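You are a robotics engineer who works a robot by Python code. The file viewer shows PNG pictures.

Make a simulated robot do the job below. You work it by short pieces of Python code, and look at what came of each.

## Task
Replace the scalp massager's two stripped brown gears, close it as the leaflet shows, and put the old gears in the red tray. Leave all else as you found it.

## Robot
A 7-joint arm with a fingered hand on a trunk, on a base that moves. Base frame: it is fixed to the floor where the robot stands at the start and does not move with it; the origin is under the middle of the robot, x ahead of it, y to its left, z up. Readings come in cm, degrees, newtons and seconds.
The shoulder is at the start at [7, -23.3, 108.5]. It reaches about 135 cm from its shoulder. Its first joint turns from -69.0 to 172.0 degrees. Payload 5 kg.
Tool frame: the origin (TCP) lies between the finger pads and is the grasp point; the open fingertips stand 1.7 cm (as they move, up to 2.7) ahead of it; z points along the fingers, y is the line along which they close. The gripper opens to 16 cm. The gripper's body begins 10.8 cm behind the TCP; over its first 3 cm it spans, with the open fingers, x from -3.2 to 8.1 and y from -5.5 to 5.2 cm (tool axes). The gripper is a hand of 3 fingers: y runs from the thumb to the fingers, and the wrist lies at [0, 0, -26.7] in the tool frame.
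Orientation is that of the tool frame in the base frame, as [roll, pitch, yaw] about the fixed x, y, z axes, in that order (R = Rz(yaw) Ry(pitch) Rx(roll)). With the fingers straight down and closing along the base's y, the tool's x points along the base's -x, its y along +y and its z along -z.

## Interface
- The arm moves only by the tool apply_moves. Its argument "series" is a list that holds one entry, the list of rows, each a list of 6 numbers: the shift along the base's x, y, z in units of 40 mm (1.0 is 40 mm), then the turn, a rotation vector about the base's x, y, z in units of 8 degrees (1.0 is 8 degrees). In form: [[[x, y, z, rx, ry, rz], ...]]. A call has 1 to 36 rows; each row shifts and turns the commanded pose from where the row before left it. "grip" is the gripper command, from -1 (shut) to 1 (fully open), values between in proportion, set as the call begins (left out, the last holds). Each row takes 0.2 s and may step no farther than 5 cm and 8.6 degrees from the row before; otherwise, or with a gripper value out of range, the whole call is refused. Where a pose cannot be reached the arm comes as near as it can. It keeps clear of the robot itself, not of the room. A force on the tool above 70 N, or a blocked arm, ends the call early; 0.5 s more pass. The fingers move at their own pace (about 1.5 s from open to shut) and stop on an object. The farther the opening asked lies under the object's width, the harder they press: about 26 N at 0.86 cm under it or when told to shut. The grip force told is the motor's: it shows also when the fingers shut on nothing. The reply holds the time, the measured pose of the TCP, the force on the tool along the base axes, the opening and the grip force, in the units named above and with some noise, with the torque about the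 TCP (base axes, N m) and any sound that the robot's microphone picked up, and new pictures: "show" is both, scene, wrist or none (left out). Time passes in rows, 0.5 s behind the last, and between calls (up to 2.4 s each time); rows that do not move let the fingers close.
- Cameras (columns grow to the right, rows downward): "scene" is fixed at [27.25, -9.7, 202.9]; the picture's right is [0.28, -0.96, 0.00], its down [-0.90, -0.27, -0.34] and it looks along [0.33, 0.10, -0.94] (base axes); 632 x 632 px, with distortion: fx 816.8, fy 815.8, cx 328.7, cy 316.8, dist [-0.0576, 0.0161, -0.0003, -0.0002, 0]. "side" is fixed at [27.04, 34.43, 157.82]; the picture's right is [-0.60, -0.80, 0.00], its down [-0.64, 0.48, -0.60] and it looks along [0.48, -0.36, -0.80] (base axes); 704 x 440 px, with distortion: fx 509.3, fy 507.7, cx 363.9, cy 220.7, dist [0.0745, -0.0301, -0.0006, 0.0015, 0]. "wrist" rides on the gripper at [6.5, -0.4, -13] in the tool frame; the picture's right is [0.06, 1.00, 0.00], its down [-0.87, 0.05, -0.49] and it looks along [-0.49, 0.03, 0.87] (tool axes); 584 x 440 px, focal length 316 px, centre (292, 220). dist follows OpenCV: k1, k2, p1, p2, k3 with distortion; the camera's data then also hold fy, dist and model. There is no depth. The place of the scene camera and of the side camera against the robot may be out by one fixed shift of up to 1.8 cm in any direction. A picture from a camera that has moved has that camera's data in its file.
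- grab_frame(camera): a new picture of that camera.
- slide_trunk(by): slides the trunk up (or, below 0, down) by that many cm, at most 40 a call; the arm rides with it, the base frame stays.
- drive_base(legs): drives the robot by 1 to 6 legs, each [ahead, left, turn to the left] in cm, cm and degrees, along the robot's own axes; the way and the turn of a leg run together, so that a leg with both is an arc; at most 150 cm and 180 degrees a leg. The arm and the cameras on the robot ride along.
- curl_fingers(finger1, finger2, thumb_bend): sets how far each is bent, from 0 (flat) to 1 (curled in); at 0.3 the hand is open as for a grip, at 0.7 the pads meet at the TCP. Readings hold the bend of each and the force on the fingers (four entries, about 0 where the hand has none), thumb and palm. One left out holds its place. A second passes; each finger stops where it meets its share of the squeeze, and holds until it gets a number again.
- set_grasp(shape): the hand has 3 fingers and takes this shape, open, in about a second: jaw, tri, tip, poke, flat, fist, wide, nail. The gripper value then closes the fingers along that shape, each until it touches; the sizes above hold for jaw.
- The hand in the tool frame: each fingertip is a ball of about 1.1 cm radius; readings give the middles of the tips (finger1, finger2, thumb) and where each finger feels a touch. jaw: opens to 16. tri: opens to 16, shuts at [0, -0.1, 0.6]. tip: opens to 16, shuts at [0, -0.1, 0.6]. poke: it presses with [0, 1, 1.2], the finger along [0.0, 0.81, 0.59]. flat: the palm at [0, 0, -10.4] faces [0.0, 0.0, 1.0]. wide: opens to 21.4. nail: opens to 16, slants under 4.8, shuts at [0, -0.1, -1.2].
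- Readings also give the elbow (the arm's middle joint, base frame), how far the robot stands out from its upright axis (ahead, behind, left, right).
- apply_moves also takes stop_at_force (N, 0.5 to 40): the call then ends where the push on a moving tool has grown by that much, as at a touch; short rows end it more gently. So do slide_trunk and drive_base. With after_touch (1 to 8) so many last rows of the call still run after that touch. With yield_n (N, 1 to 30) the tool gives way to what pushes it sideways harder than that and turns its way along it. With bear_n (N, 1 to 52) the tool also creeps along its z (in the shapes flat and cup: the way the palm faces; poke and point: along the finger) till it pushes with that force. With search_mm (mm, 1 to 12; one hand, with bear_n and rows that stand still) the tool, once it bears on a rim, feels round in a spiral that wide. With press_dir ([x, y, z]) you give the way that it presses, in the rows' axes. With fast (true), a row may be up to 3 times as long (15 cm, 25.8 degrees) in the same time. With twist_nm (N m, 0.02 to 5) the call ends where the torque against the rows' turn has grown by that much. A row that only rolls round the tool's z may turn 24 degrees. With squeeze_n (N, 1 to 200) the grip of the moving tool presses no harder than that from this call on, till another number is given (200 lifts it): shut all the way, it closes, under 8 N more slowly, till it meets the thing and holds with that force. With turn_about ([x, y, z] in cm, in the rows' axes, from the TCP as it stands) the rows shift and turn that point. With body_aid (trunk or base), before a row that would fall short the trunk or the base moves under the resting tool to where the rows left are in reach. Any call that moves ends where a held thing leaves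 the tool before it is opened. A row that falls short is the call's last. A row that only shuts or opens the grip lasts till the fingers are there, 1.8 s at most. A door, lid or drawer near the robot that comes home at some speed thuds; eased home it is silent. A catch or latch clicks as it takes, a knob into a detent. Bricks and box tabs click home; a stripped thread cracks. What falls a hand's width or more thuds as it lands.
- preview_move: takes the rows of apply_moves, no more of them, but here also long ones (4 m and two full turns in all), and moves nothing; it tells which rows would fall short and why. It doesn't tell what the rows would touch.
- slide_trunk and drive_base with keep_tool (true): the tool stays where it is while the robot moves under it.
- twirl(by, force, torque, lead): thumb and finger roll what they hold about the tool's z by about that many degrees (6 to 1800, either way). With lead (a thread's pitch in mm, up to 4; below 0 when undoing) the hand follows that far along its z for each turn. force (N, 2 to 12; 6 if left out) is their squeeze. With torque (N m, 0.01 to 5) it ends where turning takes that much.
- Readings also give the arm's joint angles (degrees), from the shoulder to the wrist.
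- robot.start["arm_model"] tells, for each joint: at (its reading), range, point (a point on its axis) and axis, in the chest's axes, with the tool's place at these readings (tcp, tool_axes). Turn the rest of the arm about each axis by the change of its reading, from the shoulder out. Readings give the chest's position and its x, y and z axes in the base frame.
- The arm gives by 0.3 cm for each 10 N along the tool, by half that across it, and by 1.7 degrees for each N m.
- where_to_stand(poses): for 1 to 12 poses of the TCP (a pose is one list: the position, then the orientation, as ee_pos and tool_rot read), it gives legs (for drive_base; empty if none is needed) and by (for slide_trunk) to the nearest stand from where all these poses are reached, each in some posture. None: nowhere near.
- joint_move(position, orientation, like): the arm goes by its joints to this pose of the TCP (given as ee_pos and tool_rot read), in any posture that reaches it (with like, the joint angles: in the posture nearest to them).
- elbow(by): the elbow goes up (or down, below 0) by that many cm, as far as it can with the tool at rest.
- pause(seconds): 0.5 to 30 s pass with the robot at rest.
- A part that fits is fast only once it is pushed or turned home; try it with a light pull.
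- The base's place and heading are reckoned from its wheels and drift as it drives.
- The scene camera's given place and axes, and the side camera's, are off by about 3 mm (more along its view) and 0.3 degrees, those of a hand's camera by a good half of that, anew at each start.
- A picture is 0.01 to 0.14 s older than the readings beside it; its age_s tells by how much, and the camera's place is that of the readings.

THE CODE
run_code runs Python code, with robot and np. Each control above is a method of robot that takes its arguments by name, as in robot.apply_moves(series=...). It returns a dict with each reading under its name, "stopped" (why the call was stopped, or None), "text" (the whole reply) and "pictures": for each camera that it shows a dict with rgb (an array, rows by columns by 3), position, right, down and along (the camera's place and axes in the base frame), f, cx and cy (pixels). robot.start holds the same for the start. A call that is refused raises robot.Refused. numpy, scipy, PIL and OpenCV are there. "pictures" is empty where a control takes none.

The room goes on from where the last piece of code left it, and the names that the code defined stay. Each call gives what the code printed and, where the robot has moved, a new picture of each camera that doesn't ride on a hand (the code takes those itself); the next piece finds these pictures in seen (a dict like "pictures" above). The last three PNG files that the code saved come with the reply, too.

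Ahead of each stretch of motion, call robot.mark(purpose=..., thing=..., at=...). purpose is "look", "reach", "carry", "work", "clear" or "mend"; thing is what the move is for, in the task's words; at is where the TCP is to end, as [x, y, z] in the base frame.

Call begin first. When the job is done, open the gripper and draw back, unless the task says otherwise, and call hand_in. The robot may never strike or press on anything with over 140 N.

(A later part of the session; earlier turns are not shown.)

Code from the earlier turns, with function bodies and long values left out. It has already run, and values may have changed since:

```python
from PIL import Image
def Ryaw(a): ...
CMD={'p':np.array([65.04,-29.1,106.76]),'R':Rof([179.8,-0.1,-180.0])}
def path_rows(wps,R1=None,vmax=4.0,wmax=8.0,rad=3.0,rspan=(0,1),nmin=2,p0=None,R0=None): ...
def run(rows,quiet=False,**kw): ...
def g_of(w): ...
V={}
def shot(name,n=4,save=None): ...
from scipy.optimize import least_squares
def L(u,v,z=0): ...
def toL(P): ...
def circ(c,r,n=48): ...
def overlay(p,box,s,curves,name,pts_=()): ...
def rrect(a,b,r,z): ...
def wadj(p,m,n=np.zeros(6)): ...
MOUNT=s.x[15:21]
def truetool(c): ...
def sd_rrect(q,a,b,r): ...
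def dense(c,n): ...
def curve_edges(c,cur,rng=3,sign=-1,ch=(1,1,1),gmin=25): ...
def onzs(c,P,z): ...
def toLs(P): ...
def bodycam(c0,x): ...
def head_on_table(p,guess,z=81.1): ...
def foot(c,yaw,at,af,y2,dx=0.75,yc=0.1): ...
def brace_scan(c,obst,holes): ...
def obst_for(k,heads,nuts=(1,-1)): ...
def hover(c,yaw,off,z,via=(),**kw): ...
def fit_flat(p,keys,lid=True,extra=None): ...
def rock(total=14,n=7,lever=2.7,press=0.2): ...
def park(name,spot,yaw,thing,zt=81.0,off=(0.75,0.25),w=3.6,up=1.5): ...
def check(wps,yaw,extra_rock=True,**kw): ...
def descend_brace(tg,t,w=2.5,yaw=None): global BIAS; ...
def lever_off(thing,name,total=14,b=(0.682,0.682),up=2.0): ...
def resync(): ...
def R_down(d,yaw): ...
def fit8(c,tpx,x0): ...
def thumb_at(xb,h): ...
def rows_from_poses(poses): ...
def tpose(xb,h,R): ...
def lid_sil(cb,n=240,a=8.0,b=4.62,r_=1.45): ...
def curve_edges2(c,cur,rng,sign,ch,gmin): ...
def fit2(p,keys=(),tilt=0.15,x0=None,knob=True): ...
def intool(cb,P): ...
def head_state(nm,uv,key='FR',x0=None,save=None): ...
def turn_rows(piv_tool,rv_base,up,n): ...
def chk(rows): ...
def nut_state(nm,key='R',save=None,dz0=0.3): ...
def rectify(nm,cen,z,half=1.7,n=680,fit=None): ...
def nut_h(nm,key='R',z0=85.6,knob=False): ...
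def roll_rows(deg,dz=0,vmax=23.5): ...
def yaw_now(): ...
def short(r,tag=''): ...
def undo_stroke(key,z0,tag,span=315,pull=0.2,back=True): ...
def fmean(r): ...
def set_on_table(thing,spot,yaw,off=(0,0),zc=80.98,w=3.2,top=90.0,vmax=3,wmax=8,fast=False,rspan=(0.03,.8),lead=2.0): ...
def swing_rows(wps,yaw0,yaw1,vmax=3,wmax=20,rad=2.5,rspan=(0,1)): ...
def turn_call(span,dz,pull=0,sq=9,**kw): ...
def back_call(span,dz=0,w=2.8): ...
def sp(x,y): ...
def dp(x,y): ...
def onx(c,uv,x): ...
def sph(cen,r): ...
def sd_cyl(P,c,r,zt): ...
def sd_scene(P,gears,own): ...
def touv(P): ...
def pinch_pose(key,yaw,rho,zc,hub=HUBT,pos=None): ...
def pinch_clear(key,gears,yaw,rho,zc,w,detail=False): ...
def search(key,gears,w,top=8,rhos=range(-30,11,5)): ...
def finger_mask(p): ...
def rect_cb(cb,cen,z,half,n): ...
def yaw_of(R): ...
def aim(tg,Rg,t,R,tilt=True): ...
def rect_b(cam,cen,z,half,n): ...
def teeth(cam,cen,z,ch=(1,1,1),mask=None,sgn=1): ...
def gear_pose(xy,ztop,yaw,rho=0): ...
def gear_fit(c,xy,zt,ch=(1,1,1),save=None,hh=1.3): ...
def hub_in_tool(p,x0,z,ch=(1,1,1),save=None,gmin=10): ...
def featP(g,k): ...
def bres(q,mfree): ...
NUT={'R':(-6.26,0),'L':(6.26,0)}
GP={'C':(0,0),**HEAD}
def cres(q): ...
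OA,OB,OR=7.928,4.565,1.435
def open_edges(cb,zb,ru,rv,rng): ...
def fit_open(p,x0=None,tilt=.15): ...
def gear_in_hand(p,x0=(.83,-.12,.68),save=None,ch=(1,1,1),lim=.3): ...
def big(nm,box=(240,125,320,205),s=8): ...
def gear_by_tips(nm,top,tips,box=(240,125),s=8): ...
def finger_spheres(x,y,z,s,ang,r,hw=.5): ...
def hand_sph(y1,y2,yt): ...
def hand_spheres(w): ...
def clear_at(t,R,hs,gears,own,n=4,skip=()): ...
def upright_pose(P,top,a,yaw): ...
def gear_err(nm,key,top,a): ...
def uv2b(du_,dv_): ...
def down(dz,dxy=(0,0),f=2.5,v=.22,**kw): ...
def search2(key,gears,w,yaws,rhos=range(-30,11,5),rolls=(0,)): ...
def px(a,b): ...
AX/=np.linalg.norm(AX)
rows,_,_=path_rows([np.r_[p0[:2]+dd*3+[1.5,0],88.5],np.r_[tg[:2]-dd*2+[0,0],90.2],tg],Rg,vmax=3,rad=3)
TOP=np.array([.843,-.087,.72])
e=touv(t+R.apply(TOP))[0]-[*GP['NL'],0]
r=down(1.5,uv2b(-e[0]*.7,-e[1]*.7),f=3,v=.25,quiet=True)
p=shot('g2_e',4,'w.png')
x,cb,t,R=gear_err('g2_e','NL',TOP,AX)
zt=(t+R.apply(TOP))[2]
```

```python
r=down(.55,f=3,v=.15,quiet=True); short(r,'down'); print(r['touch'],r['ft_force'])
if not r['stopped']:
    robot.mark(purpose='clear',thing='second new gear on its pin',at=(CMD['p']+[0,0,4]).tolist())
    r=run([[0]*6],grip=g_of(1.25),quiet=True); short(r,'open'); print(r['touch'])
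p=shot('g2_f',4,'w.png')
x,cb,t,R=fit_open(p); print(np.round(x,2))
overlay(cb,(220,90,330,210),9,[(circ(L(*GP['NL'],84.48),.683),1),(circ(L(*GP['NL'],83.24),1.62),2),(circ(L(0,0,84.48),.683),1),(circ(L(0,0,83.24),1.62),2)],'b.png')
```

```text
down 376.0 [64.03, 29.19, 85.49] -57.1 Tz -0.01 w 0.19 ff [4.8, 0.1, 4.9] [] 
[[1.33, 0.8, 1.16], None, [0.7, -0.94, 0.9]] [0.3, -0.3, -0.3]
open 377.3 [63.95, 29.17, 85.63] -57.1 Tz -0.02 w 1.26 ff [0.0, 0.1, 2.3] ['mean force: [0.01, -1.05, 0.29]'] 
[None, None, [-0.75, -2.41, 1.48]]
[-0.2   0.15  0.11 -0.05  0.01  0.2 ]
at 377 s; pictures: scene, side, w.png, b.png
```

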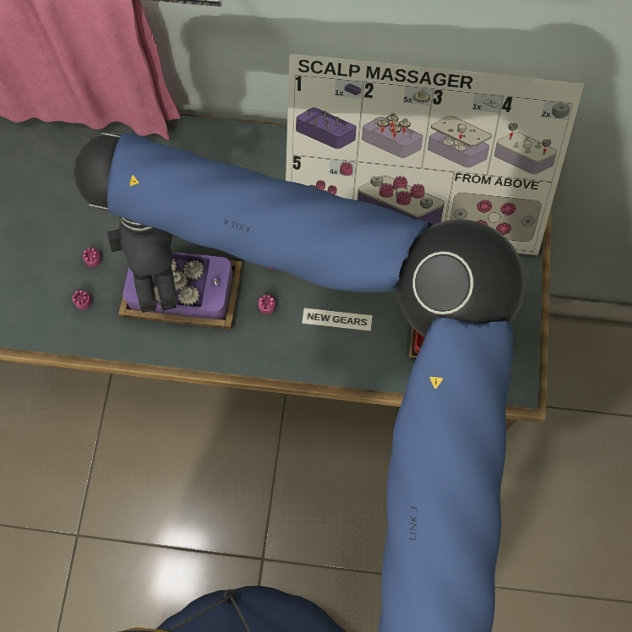

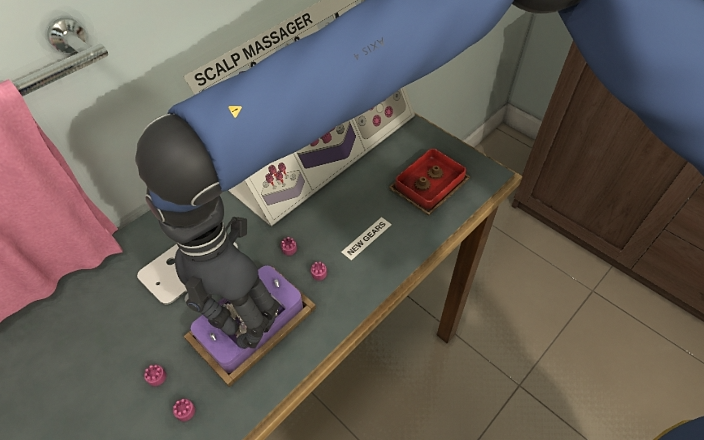

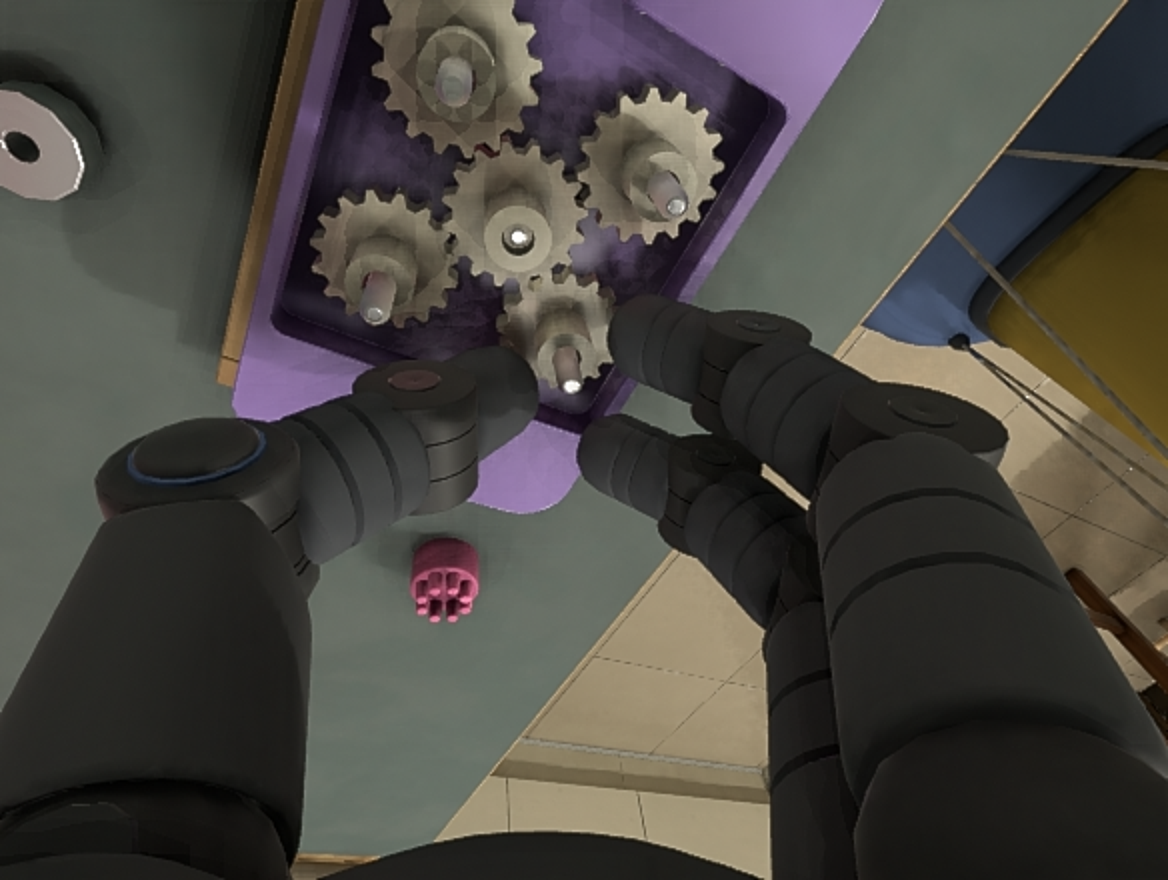

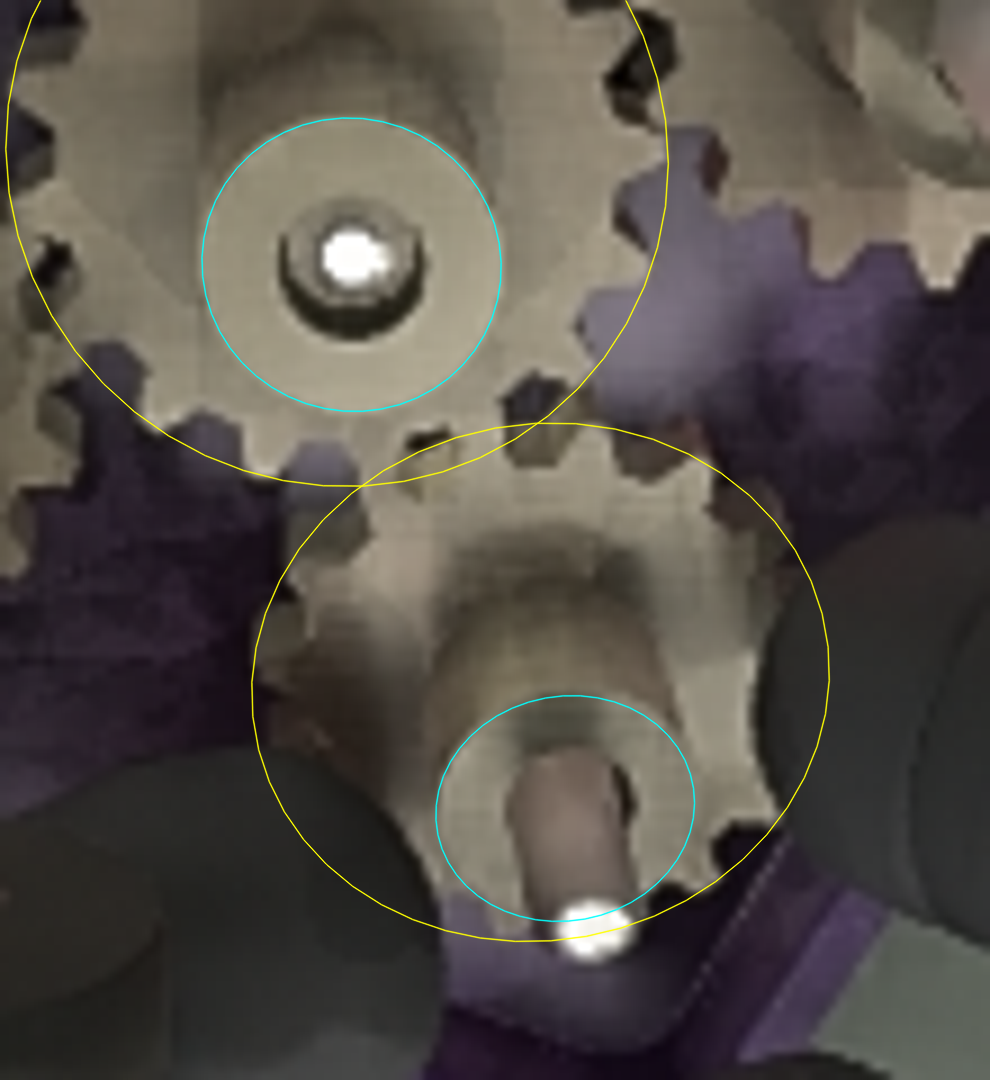

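```python
print(V['lid_down']['r']['ee_pos'],V['lid_down']['r']['tool_rot'],V['lid_down']['cmd'][0])
print(V['lid_g']['r']['ee_pos'],V['lid_g']['r']['tool_rot'],V['lid_g']['cmd'][0],V['lid_g']['r']['touch'],V['lid_g']['r']['finger forces'])
r=run([[0,0,z/4,0,0,0] for z in(.3,.7,1.1,1.1)],quiet=True); short(r,'up')
p=shot('g2_top',4,'w.png')
x,cb,t,R=fit_open(p); print(np.round(x,2))
for k in GP: print(k,np.round(teeth(cb,L(*GP[k]),83.24)[1],1),end='; ')
overlay(cb,(150,0,400,230),4.5,sum([[(circ(L(*GP[k],84.48),.683),1),(circ(L(*GP[k],83.24),1.62),2)] for k in GP],[]),'b.png')
```

```text
[83.35, 30.14, 81.77] [179.8, -0.4, -20.1] [83.5203085  29.75321394 81.464     ]
[66.09, 27.04, 86.19] [179.7, -0.2, -20.0] [66.37319384 26.77819143 85.91610008] [[1.13, 1.2, 0.68], None, [0.45, -0.86, 0.42]] [5.2, 0.0, 0.0, 0.1, 5.8, 0.1]
up 378.7 [63.96, 29.23, 88.66] -57.1 Tz -0.01 w 1.32 ff [0.0, 0.1, 0.1] [] 
[-0.13  0.07 -0.02  0.02 -0.07  0.15]
C 18.6; FL 16.7; FR 15.7; NL 5.0; NR 16.9;
at 379 s; pictures: scene, side, w.png, b.png
```

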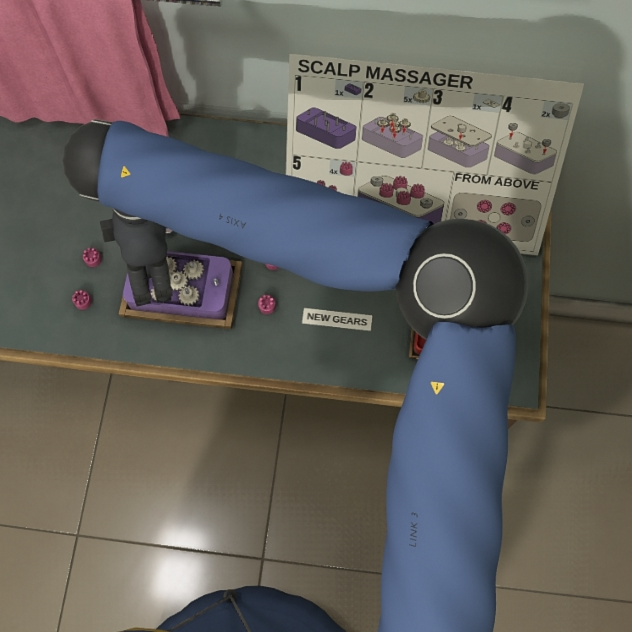

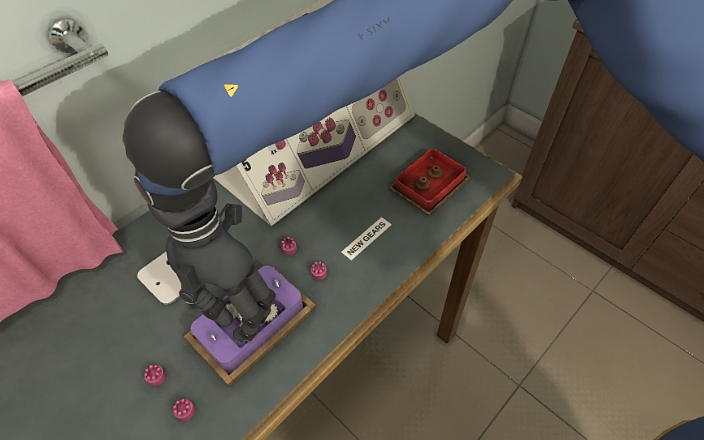

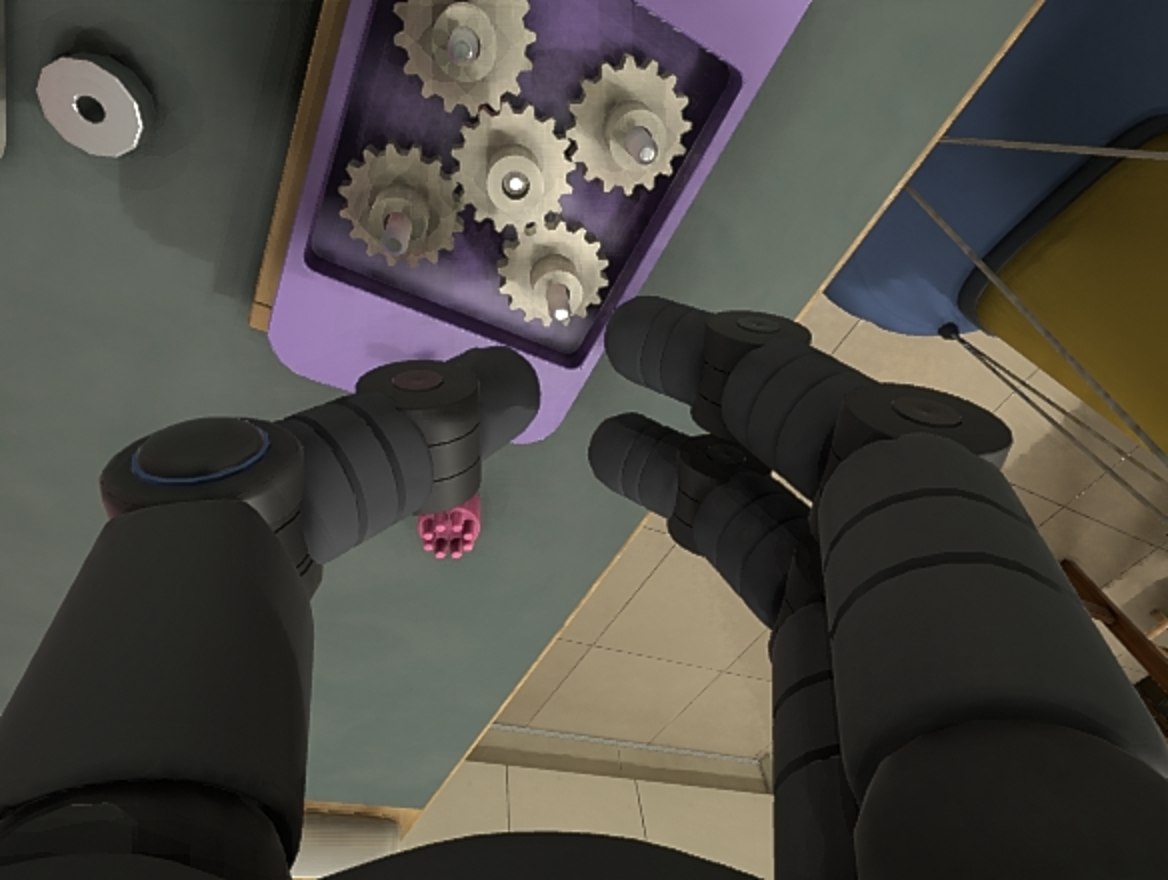

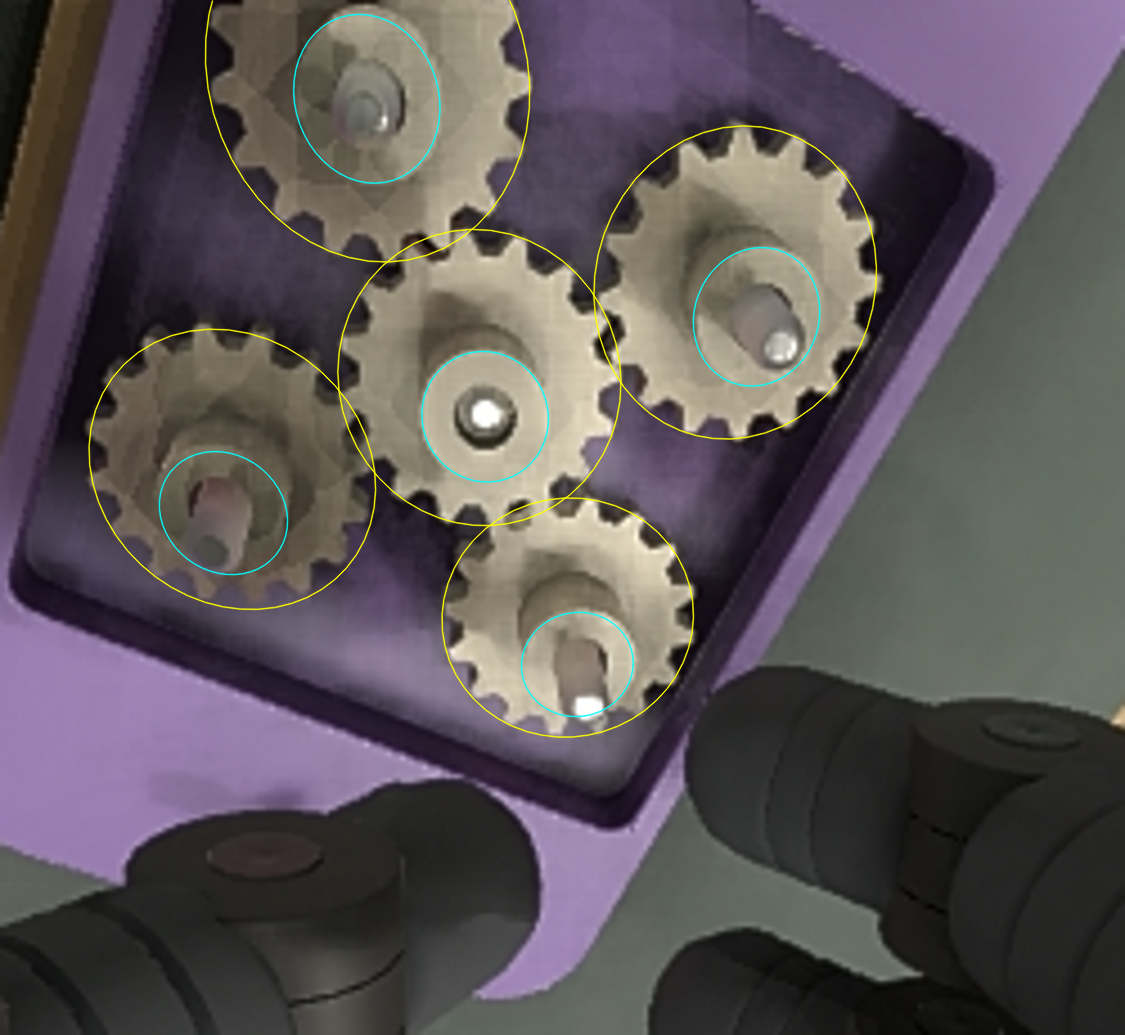

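```python
p=shot('g2_top',12)
x,cb,t,R=fit_open(p)
ims=[]
for k in('NL','NR','FL','FR'):
    im=rect_cb(cb,np.array(GP[k])/2,83.24,1.1,480).astype(float); ims.append((255*np.clip(im/np.percentile(im,99.5),0,1)**.9).astype(np.uint8))
Image.fromarray(np.hstack(ims)).save('b.png')
for k in GP:
    c_,ph,a=teeth(cb,L(*GP[k]),83.24); print(k,np.round(toL(np.r_[c_,0])[:2]-GP[k],2),round(ph,1),round(a))
Image.fromarray(rect_cb(cb,(0,0),83.24,4.4,1000)).save('c.png')
```

```text
C [0.04 0.01] 18.6 85
FL [-0.05  0.03] 16.7 44
FR [-0.04 -0.01] 15.7 43
NL [-0.03 -0.05] 5.0 76
NR [-0.03 -0.05] 16.9 99
at 379 s; pictures: b.png, c.png
```

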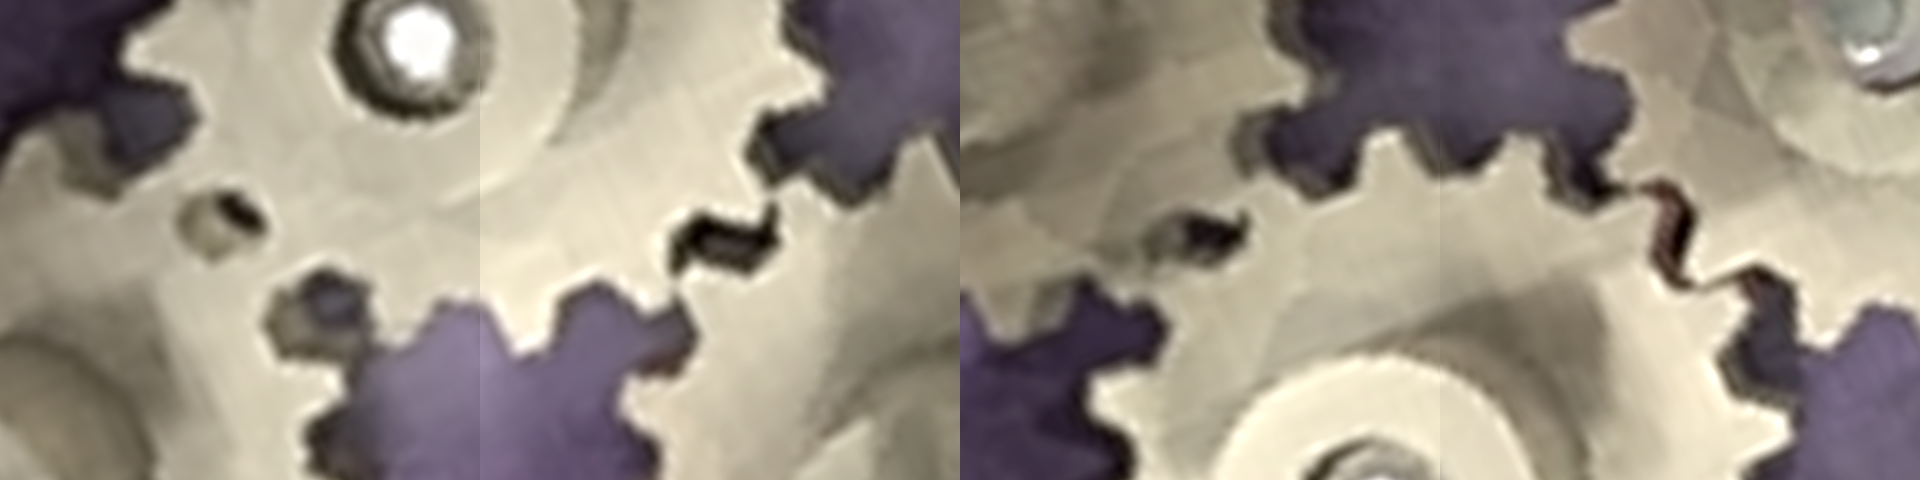

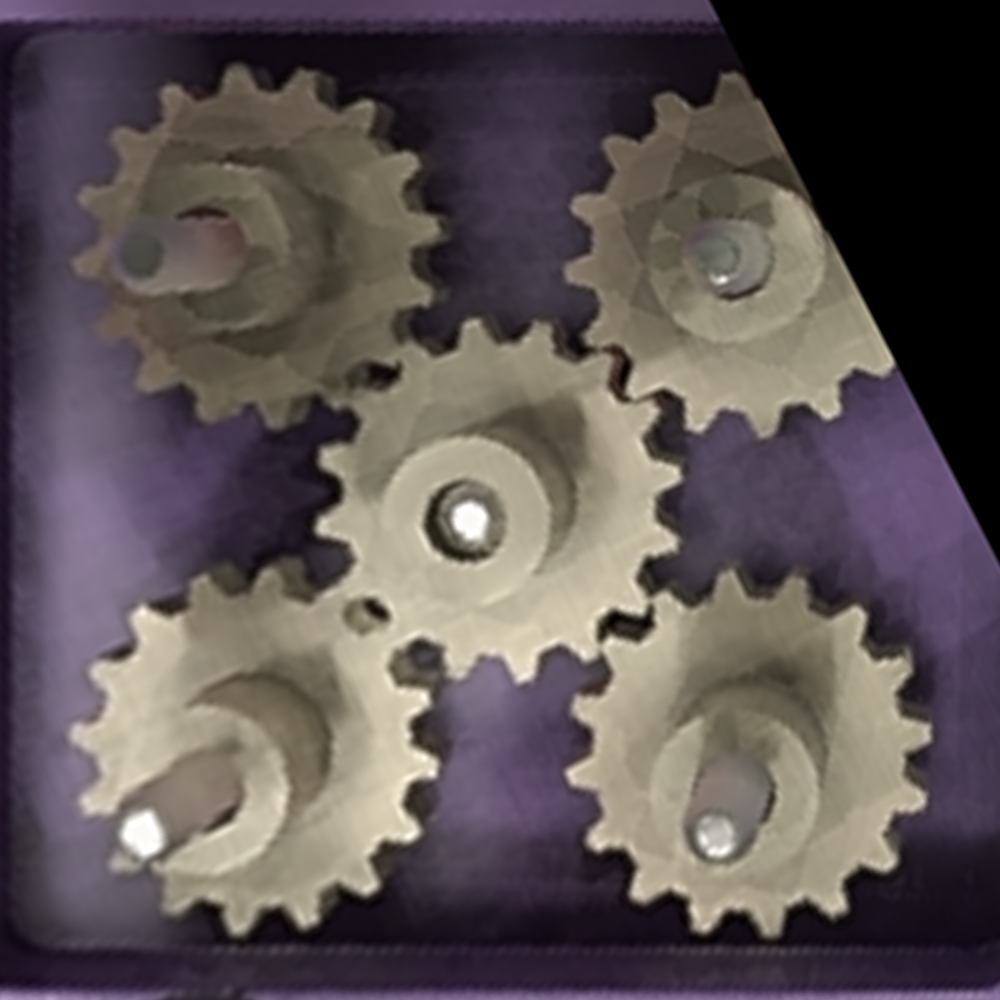

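```python
ZLT=84.19; ZK=85.65; ZBR=86.85
def lid_curves():
    return [circ(L(*GP[k],ZLT),.8) for k in('FL','FR','NL','NR')],[circ(L(*NUT[k],ZLT),.35) for k in 'LR'],circ(L(0,0,ZK),1.08)
def fit_lid(c,x0,holes=('FL','FR','NL','NR'),studs='LR',knob=True,tilt=3.,first=6,gm=25,save=None,box=None):
    x=np.array(x0,float); x0=np.array(x0,float)
    for it in range(4):
        rg=first if it==0 else (3 if it==1 else 2); cb=bodycam(c,x)
        top,vis=lid_sil(cb,240,OA,OB,OR); top=top.copy(); top[:,2]=ZLT
        P,ok=curve_edges2(cb,top,rg,-1,(1,1,1),gm); E1=P[ok&~vis]; E1v=P[ok&vis] if it>1 else np.zeros((0,2))
        EH={k:curve_edges(cb,circ(L(*GP[k],ZLT),.8)[:-1],rng=rg,sign=1,gmin=gm) for k in holes}
        ES={k:curve_edges(cb,circ(L(*NUT[k],ZLT),.35)[:-1:2],rng=min(rg,3),sign=1,gmin=gm) for k in studs}
        Ek=curve_edges(cb,circ(L(0,0,ZK),1.08)[:-1],rng=min(rg,3),gmin=12) if knob else []
        def res(x):
            cb=bodycam(c,x); e=[sd_rrect(toLs(onzs(cb,E1,ZLT)),OA,OB,OR)/.04]
            if len(E1v): e.append(sd_rrect(toLs(onzs(cb,E1v,ZLT)),OA,OB,OR)/.1)
            for k,E in EH.items():
                if len(E): e.append((np.linalg.norm(toLs(onzs(cb,E,ZLT))[:,:2]-GP[k],axis=1)-.8)/.04)
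            for k,E in ES.items():
                if len(E): e.append((np.linalg.norm(toLs(onzs(cb,E,ZLT))[:,:2]-NUT[k],axis=1)-.35)/.04)
            if len(Ek): e.append((np.linalg.norm(toLs(onzs(cb,Ek,ZK))[:,:2],axis=1)-1.08)/.05)
            e+=[np.repeat((x-x0)[3:5]/tilt/3,9),np.repeat((x-x0)[:3]/.7,2)]
            return np.concatenate(e)
        f=least_squares(res,x,loss='soft_l1' if it==0 else 'cauchy'); x=f.x
    cb=bodycam(c,x)
    if save:
        H,S_,K=lid_curves(); top=dense(rrect(OA,OB,OR,ZLT),240)
        overlay(cb,box or (0,0,584,330),2.4 if box is None else 1300/(box[2]-box[0]),[(h,1) for h in H]+[(s_,1) for s_ in S_]+[(K,2),(top,0)],save)
    return x,cb,np.mean(np.abs(f.fun)<1.5)
x0=np.r_[(L(0,17.4)-L(0,0))[:2],79.57-ZLT,0,0,0]
for nm in('lid_parked','lid_down'):
    x,cb,q=fit_lid(wadj(V[nm],MOUNT),x0,save=nm+'.png'); t,R=truetool(cb); print(nm,np.round(x-x0,2),round(q,2),'knob top in tool',np.round(intool(cb,L(0,0,ZK)),2),'yaw in lid %.2f'%yaw_of(R))
x,cb,q=fit_lid(wadj(V['lid_g'],MOUNT),np.zeros(6),holes=(),save='lid_g.png'); t,R=truetool(cb); print('lid_g',np.round(x,2),round(q,2),'knob top in tool',np.round(intool(cb,L(0,0,ZK)),2),'yaw in lid %.2f'%yaw_of(R))
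```

```text
lid_parked [-0.09  0.14  0.07  0.13 -0.36  0.69] 0.97 knob top in tool [0.99 0.01 0.6 ] yaw in lid 159.19
lid_down [ 0.01  0.08  0.09 -0.01 -0.33  0.76] 0.95 knob top in tool [ 0.89 -0.02  0.63] yaw in lid 159.11
lid_g [-0.19  0.01  0.05  0.23 -0.33  0.63] 0.94 knob top in tool [0.88 0.04 0.56] yaw in lid 159.32
at 379 s; pictures: lid_parked.png, lid_down.png, lid_g.png
```

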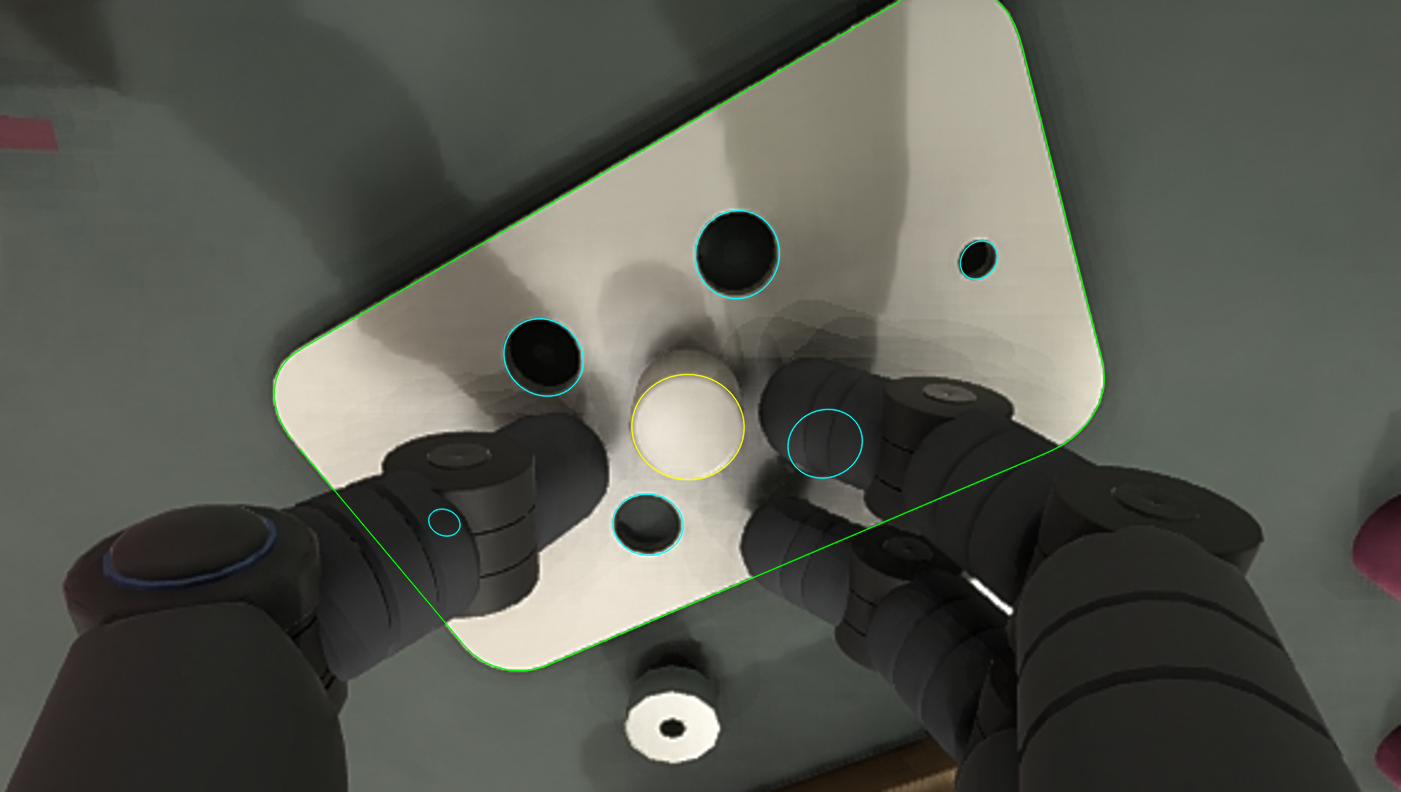

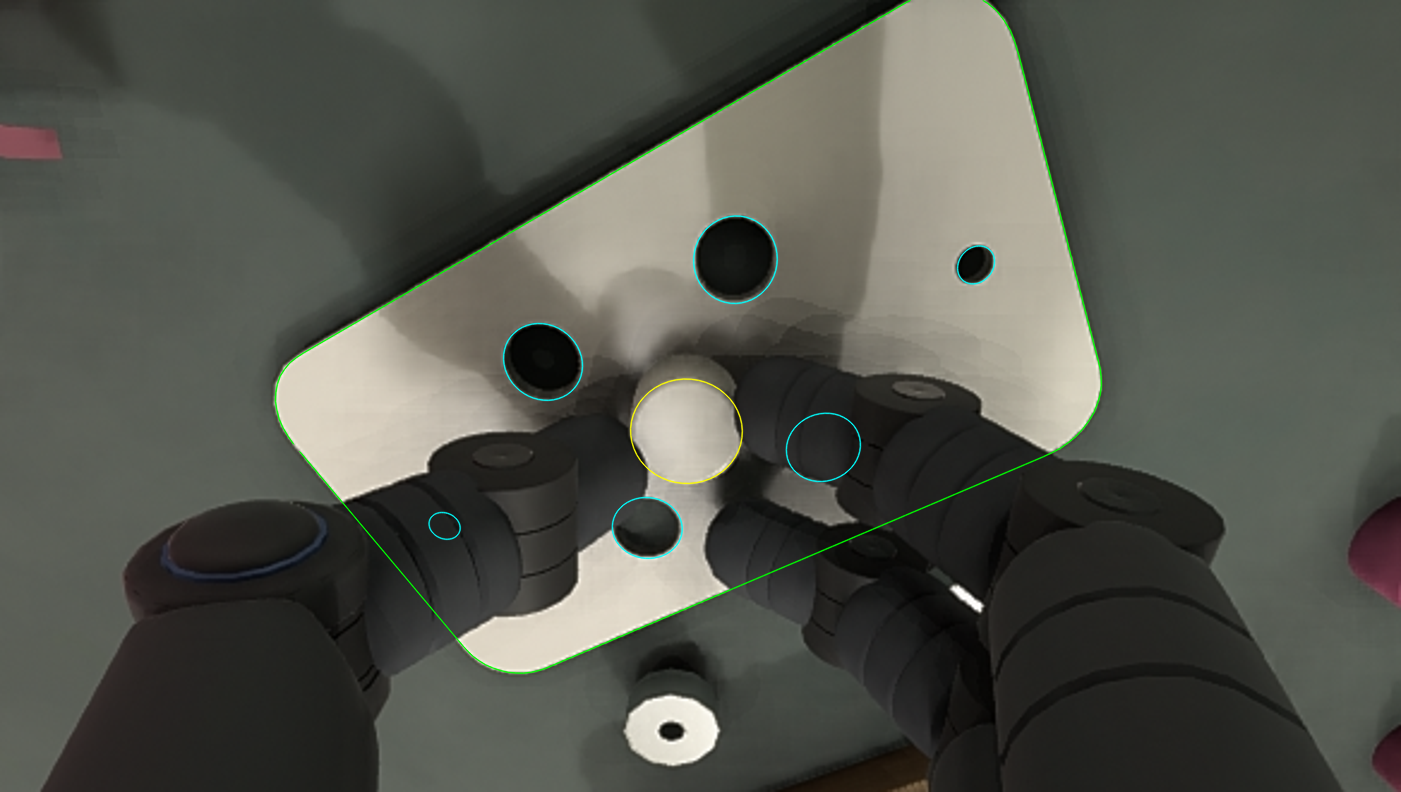

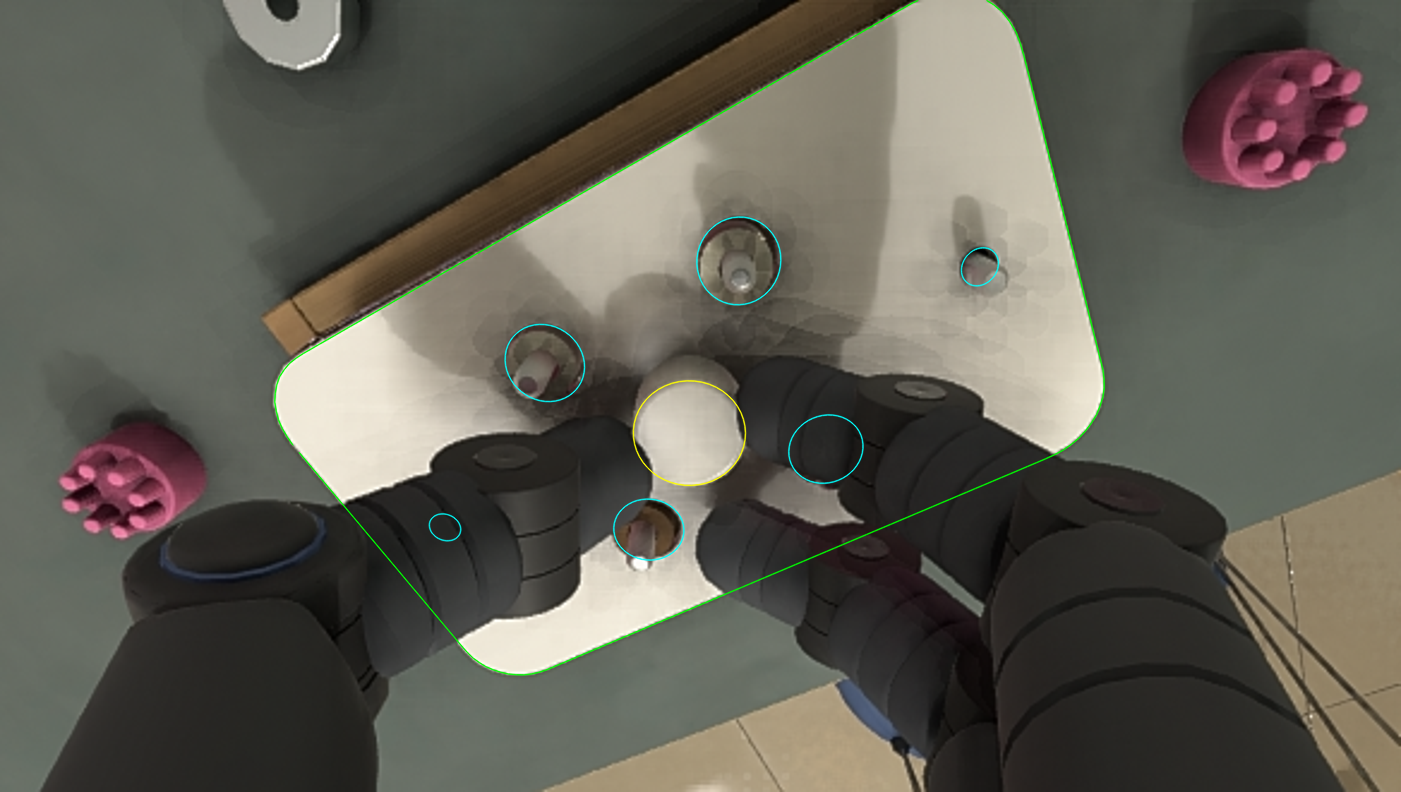

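```python
KT=np.array([.86,0.0,.58])
tg=np.array([83.37,30.16,81.72])
robot.mark(purpose='reach',thing='white lid, by its knob',at=tg.tolist())
p0=CMD['p']
rows,_,_=path_rows([p0+[2,.1,1.0],np.r_[tg[:2]-[5,0],89.0],np.r_[tg[:2],86.8],tg+[0,0,2.3]],Ryaw(160.3),vmax=3,rad=3,rspan=(.05,.8)); chk(rows); print(len(rows))
r=run(rows,grip=g_of(2.75),quiet=True); short(r,'hover')
p=shot('lid2_h',4)
xl0=np.r_[(L(0,17.4)-L(0,0))[:2],79.57-ZLT,0,0,0]
x,cb,q=fit_lid(wadj(p,MOUNT),xl0,save='b.png'); t,R=truetool(cb); print(np.round(x-xl0,2),round(q,2),'knob top in tool',np.round(intool(cb,L(0,0,ZK)),2),'yaw in lid %.2f'%yaw_of(R))
```

```text
10
hover 381.8 [83.35, 30.13, 84.09] -19.8 Tz 0.03 w 2.74 ff [0.1, 0.1, 0.0] [] 
[-0.13  0.09  0.04  0.18 -0.3   0.64] 0.94 knob top in tool [0.77 0.1  3.08] yaw in lid 159.59
at 382 s; pictures: scene, side, b.png
```

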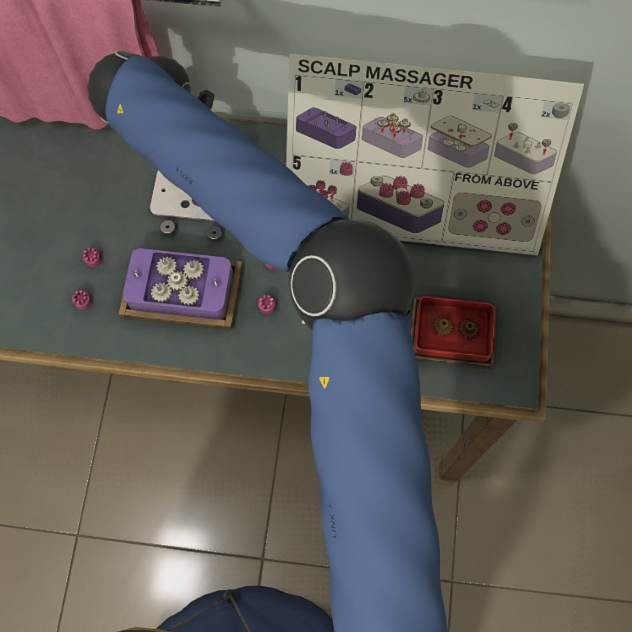

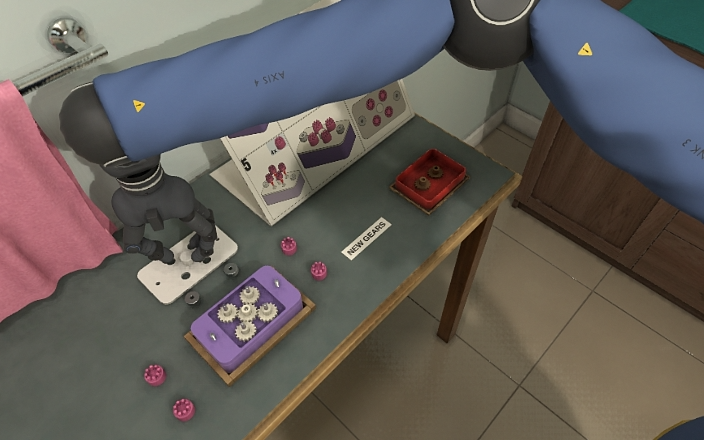

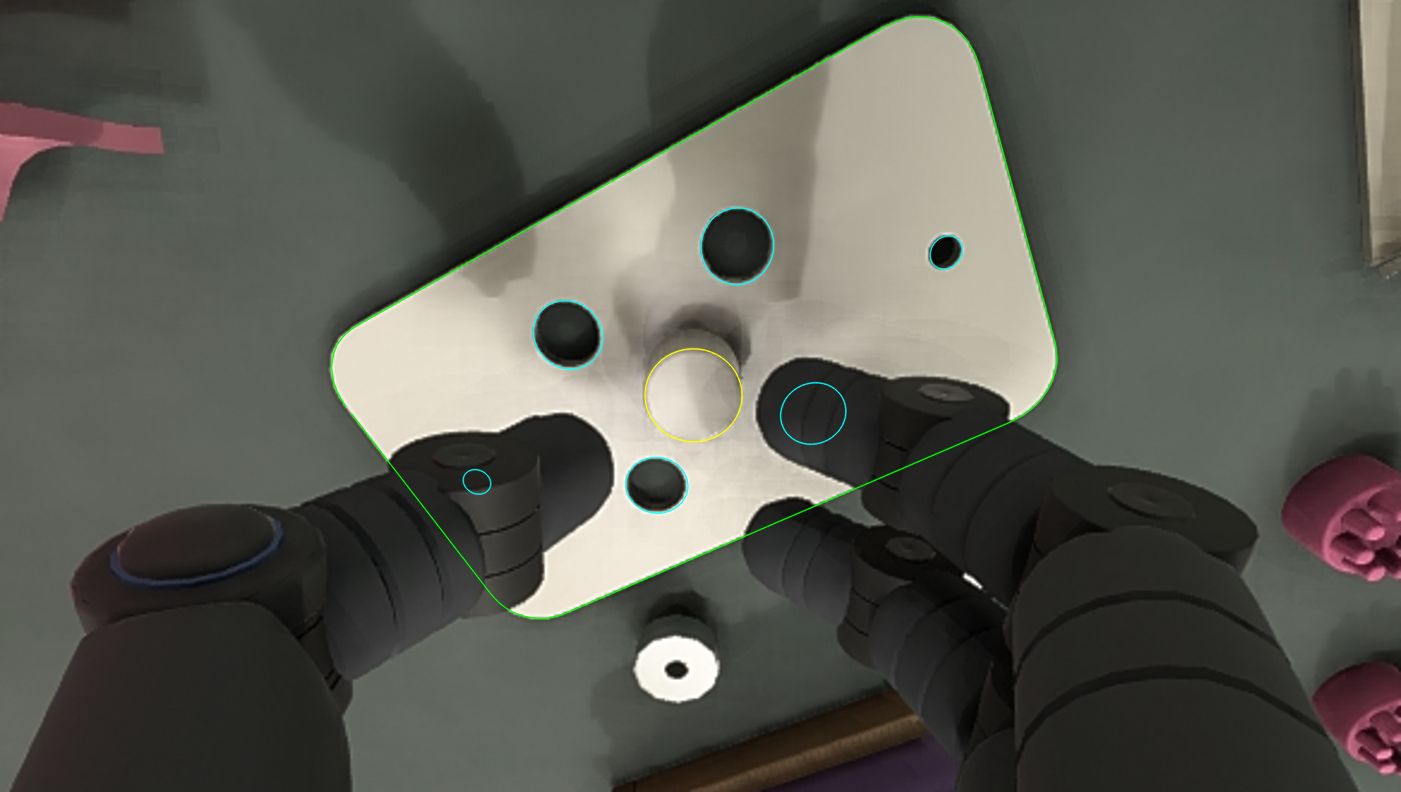

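```python
dlt=CMD['R'].apply(intool(cb,L(0,0,ZK))-KT); print(dlt)
dlt[2]=-2.44
rows=[[dlt[0]/8,dlt[1]/8,dlt[2]*.2/4,0,0,0],[dlt[0]/8,dlt[1]/8,dlt[2]*.3/4,0,0,0],[0,0,dlt[2]*.25/4,0,0,0],[0,0,dlt[2]*.15/4,0,0,0],[0,0,dlt[2]*.1/4,0,0,0]]
r=run(rows,quiet=True); short(r,'down'); print(r['ft_force'])
p=shot('lid2_p',3)
x,cb,q=fit_lid(wadj(p,MOUNT),xl0); t,R=truetool(cb); k=intool(cb,L(0,0,ZK)); print(np.round(x-xl0,2),round(q,2),'knob top in tool',np.round(k,2),'yaw in lid %.2f'%yaw_of(R))
if np.abs(k-KT).max()<.16 and max(r['finger forces'])<1:
    r=run(np.zeros((5,6)),grip=g_of(1.25),squeeze_n=9,quiet=True); short(r,'close'); print(r['touch'])
    p=shot('lid2_g',3)
    x,cb,q=fit_lid(wadj(p,MOUNT),xl0,save='b.png'); t,R=truetool(cb); k=intool(cb,L(0,0,ZK)); print(np.round(x-xl0,2),round(q,2),'knob top in tool',np.round(k,2),'yaw in lid %.2f'%yaw_of(R))
```

```text
[-0.12299548 -0.06475994 -2.5006708 ]
down 383.1 [83.29, 30.04, 81.73] -19.8 Tz -0.03 w 2.74 ff [0.0, 0.0, 0.1] [] 
[-0.1, 0.8, 0.0]
[-0.06  0.1   0.13  0.17 -0.36  0.68] 0.98 knob top in tool [ 0.9  -0.04  0.58] yaw in lid 159.60
close 384.9 [83.3, 30.04, 81.74] -19.8 Tz 0.02 w 1.59 ff [5.2, 0.0, 5.0] ['mean force: [-0.2, -0.01, 0.13]'] 
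[[1.17, 1.27, 0.71], None, [0.39, -0.94, 0.39]]
[-0.1   0.03  0.16  0.36 -0.31  1.7 ] 0.94 knob top in tool [0.88 0.04 0.56] yaw in lid 158.56
at 385 s; pictures: scene, side, b.png
```

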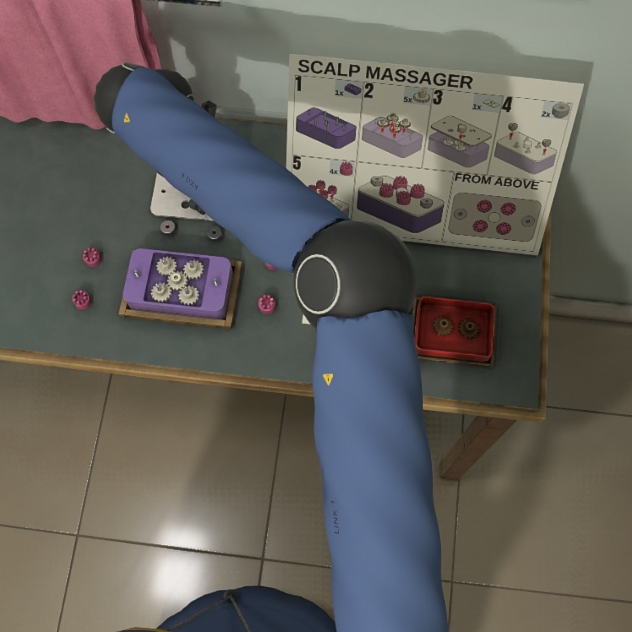

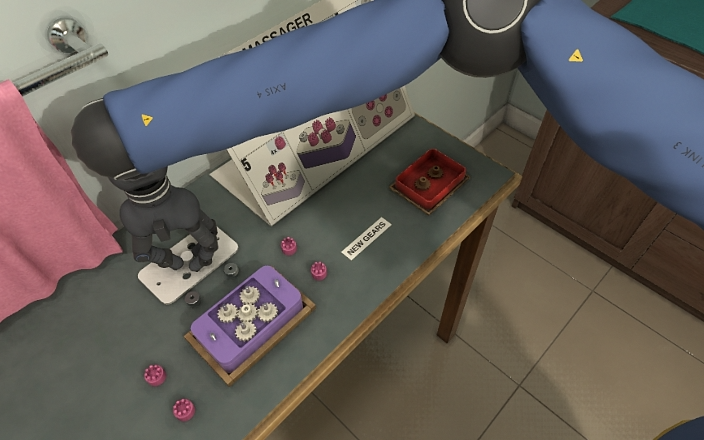

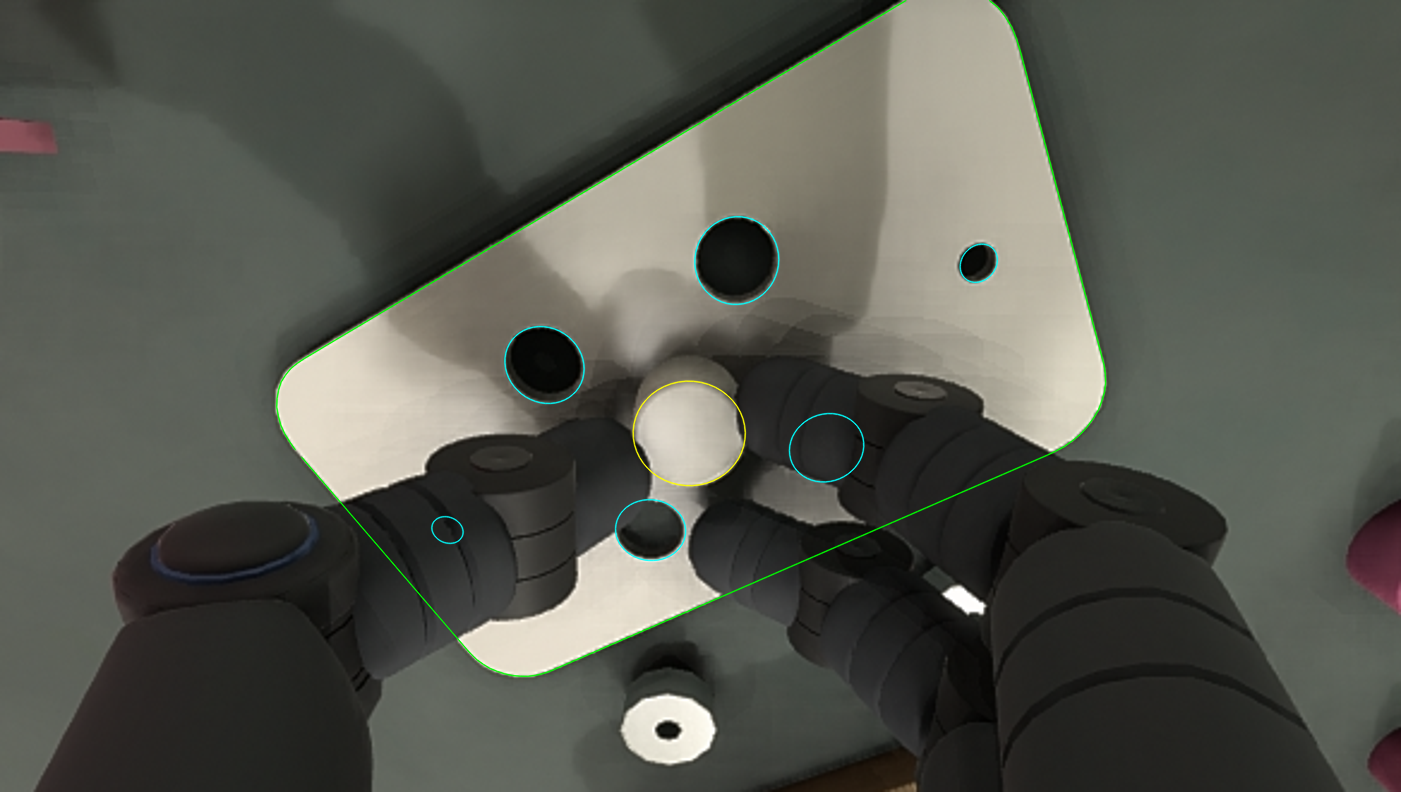

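```python
tg=np.array([66.10,27.07,86.2])
robot.mark(purpose='carry',thing='white lid onto the massager',at=tg.tolist())
p0=CMD['p']+[0,0,.53]
rows,_,_=path_rows([np.r_[p0[:2],86.5],np.r_[p0[:2]*.6+tg[:2]*.4,89.6],np.r_[tg[:2],89.6],tg+[0,0,2.65]],Ryaw(159.1),vmax=2.4,rad=2.5,rspan=(.2,.8),p0=p0)
rows=np.r_[[[0,0,z/4,0,0,0] for z in(.08,.15,.3)],rows]; chk(rows); print(len(rows))
r=run(rows,quiet=True); short(r,'hover'); print(r['touch'],r['ft_force'])
p=shot('lid2_c',6,'w.png')
def lid_in_hand(p,x0,**kw):
    x,cb,q=fit_lid(wadj(p,MOUNT),x0,**kw); t,R=truetool(cb)
    print('lid',np.round(x,2),round(q,2),'knob top in tool',np.round(intool(cb,L(0,0,ZK)),2),'yaw in lid %.2f'%yaw_of(R),'lid normal in tool',np.round(R.inv().apply([0,0,-1]),3)); return x,cb,t,R
x,cb,t,R=lid_in_hand(p,[0,0,2.65,0,0,.4],save='b.png')
```

```text
16
hover 388.6 [66.25, 26.98, 88.91] -20.6 Tz -0.02 w 1.39 ff [4.6, 0.1, 4.5] [] 
[[1.31, 1.11, 0.72], None, [0.38, -0.98, 0.44]] [0.2, 1.1, -0.3]
lid [ 0.08 -0.    2.67 -0.47  0.57  2.27] 0.89 knob top in tool [ 0.9  -0.05  0.65] yaw in lid 157.04 lid normal in tool [-0.006  0.011  1.   ]
at 389 s; pictures: scene, side, w.png, b.png
```

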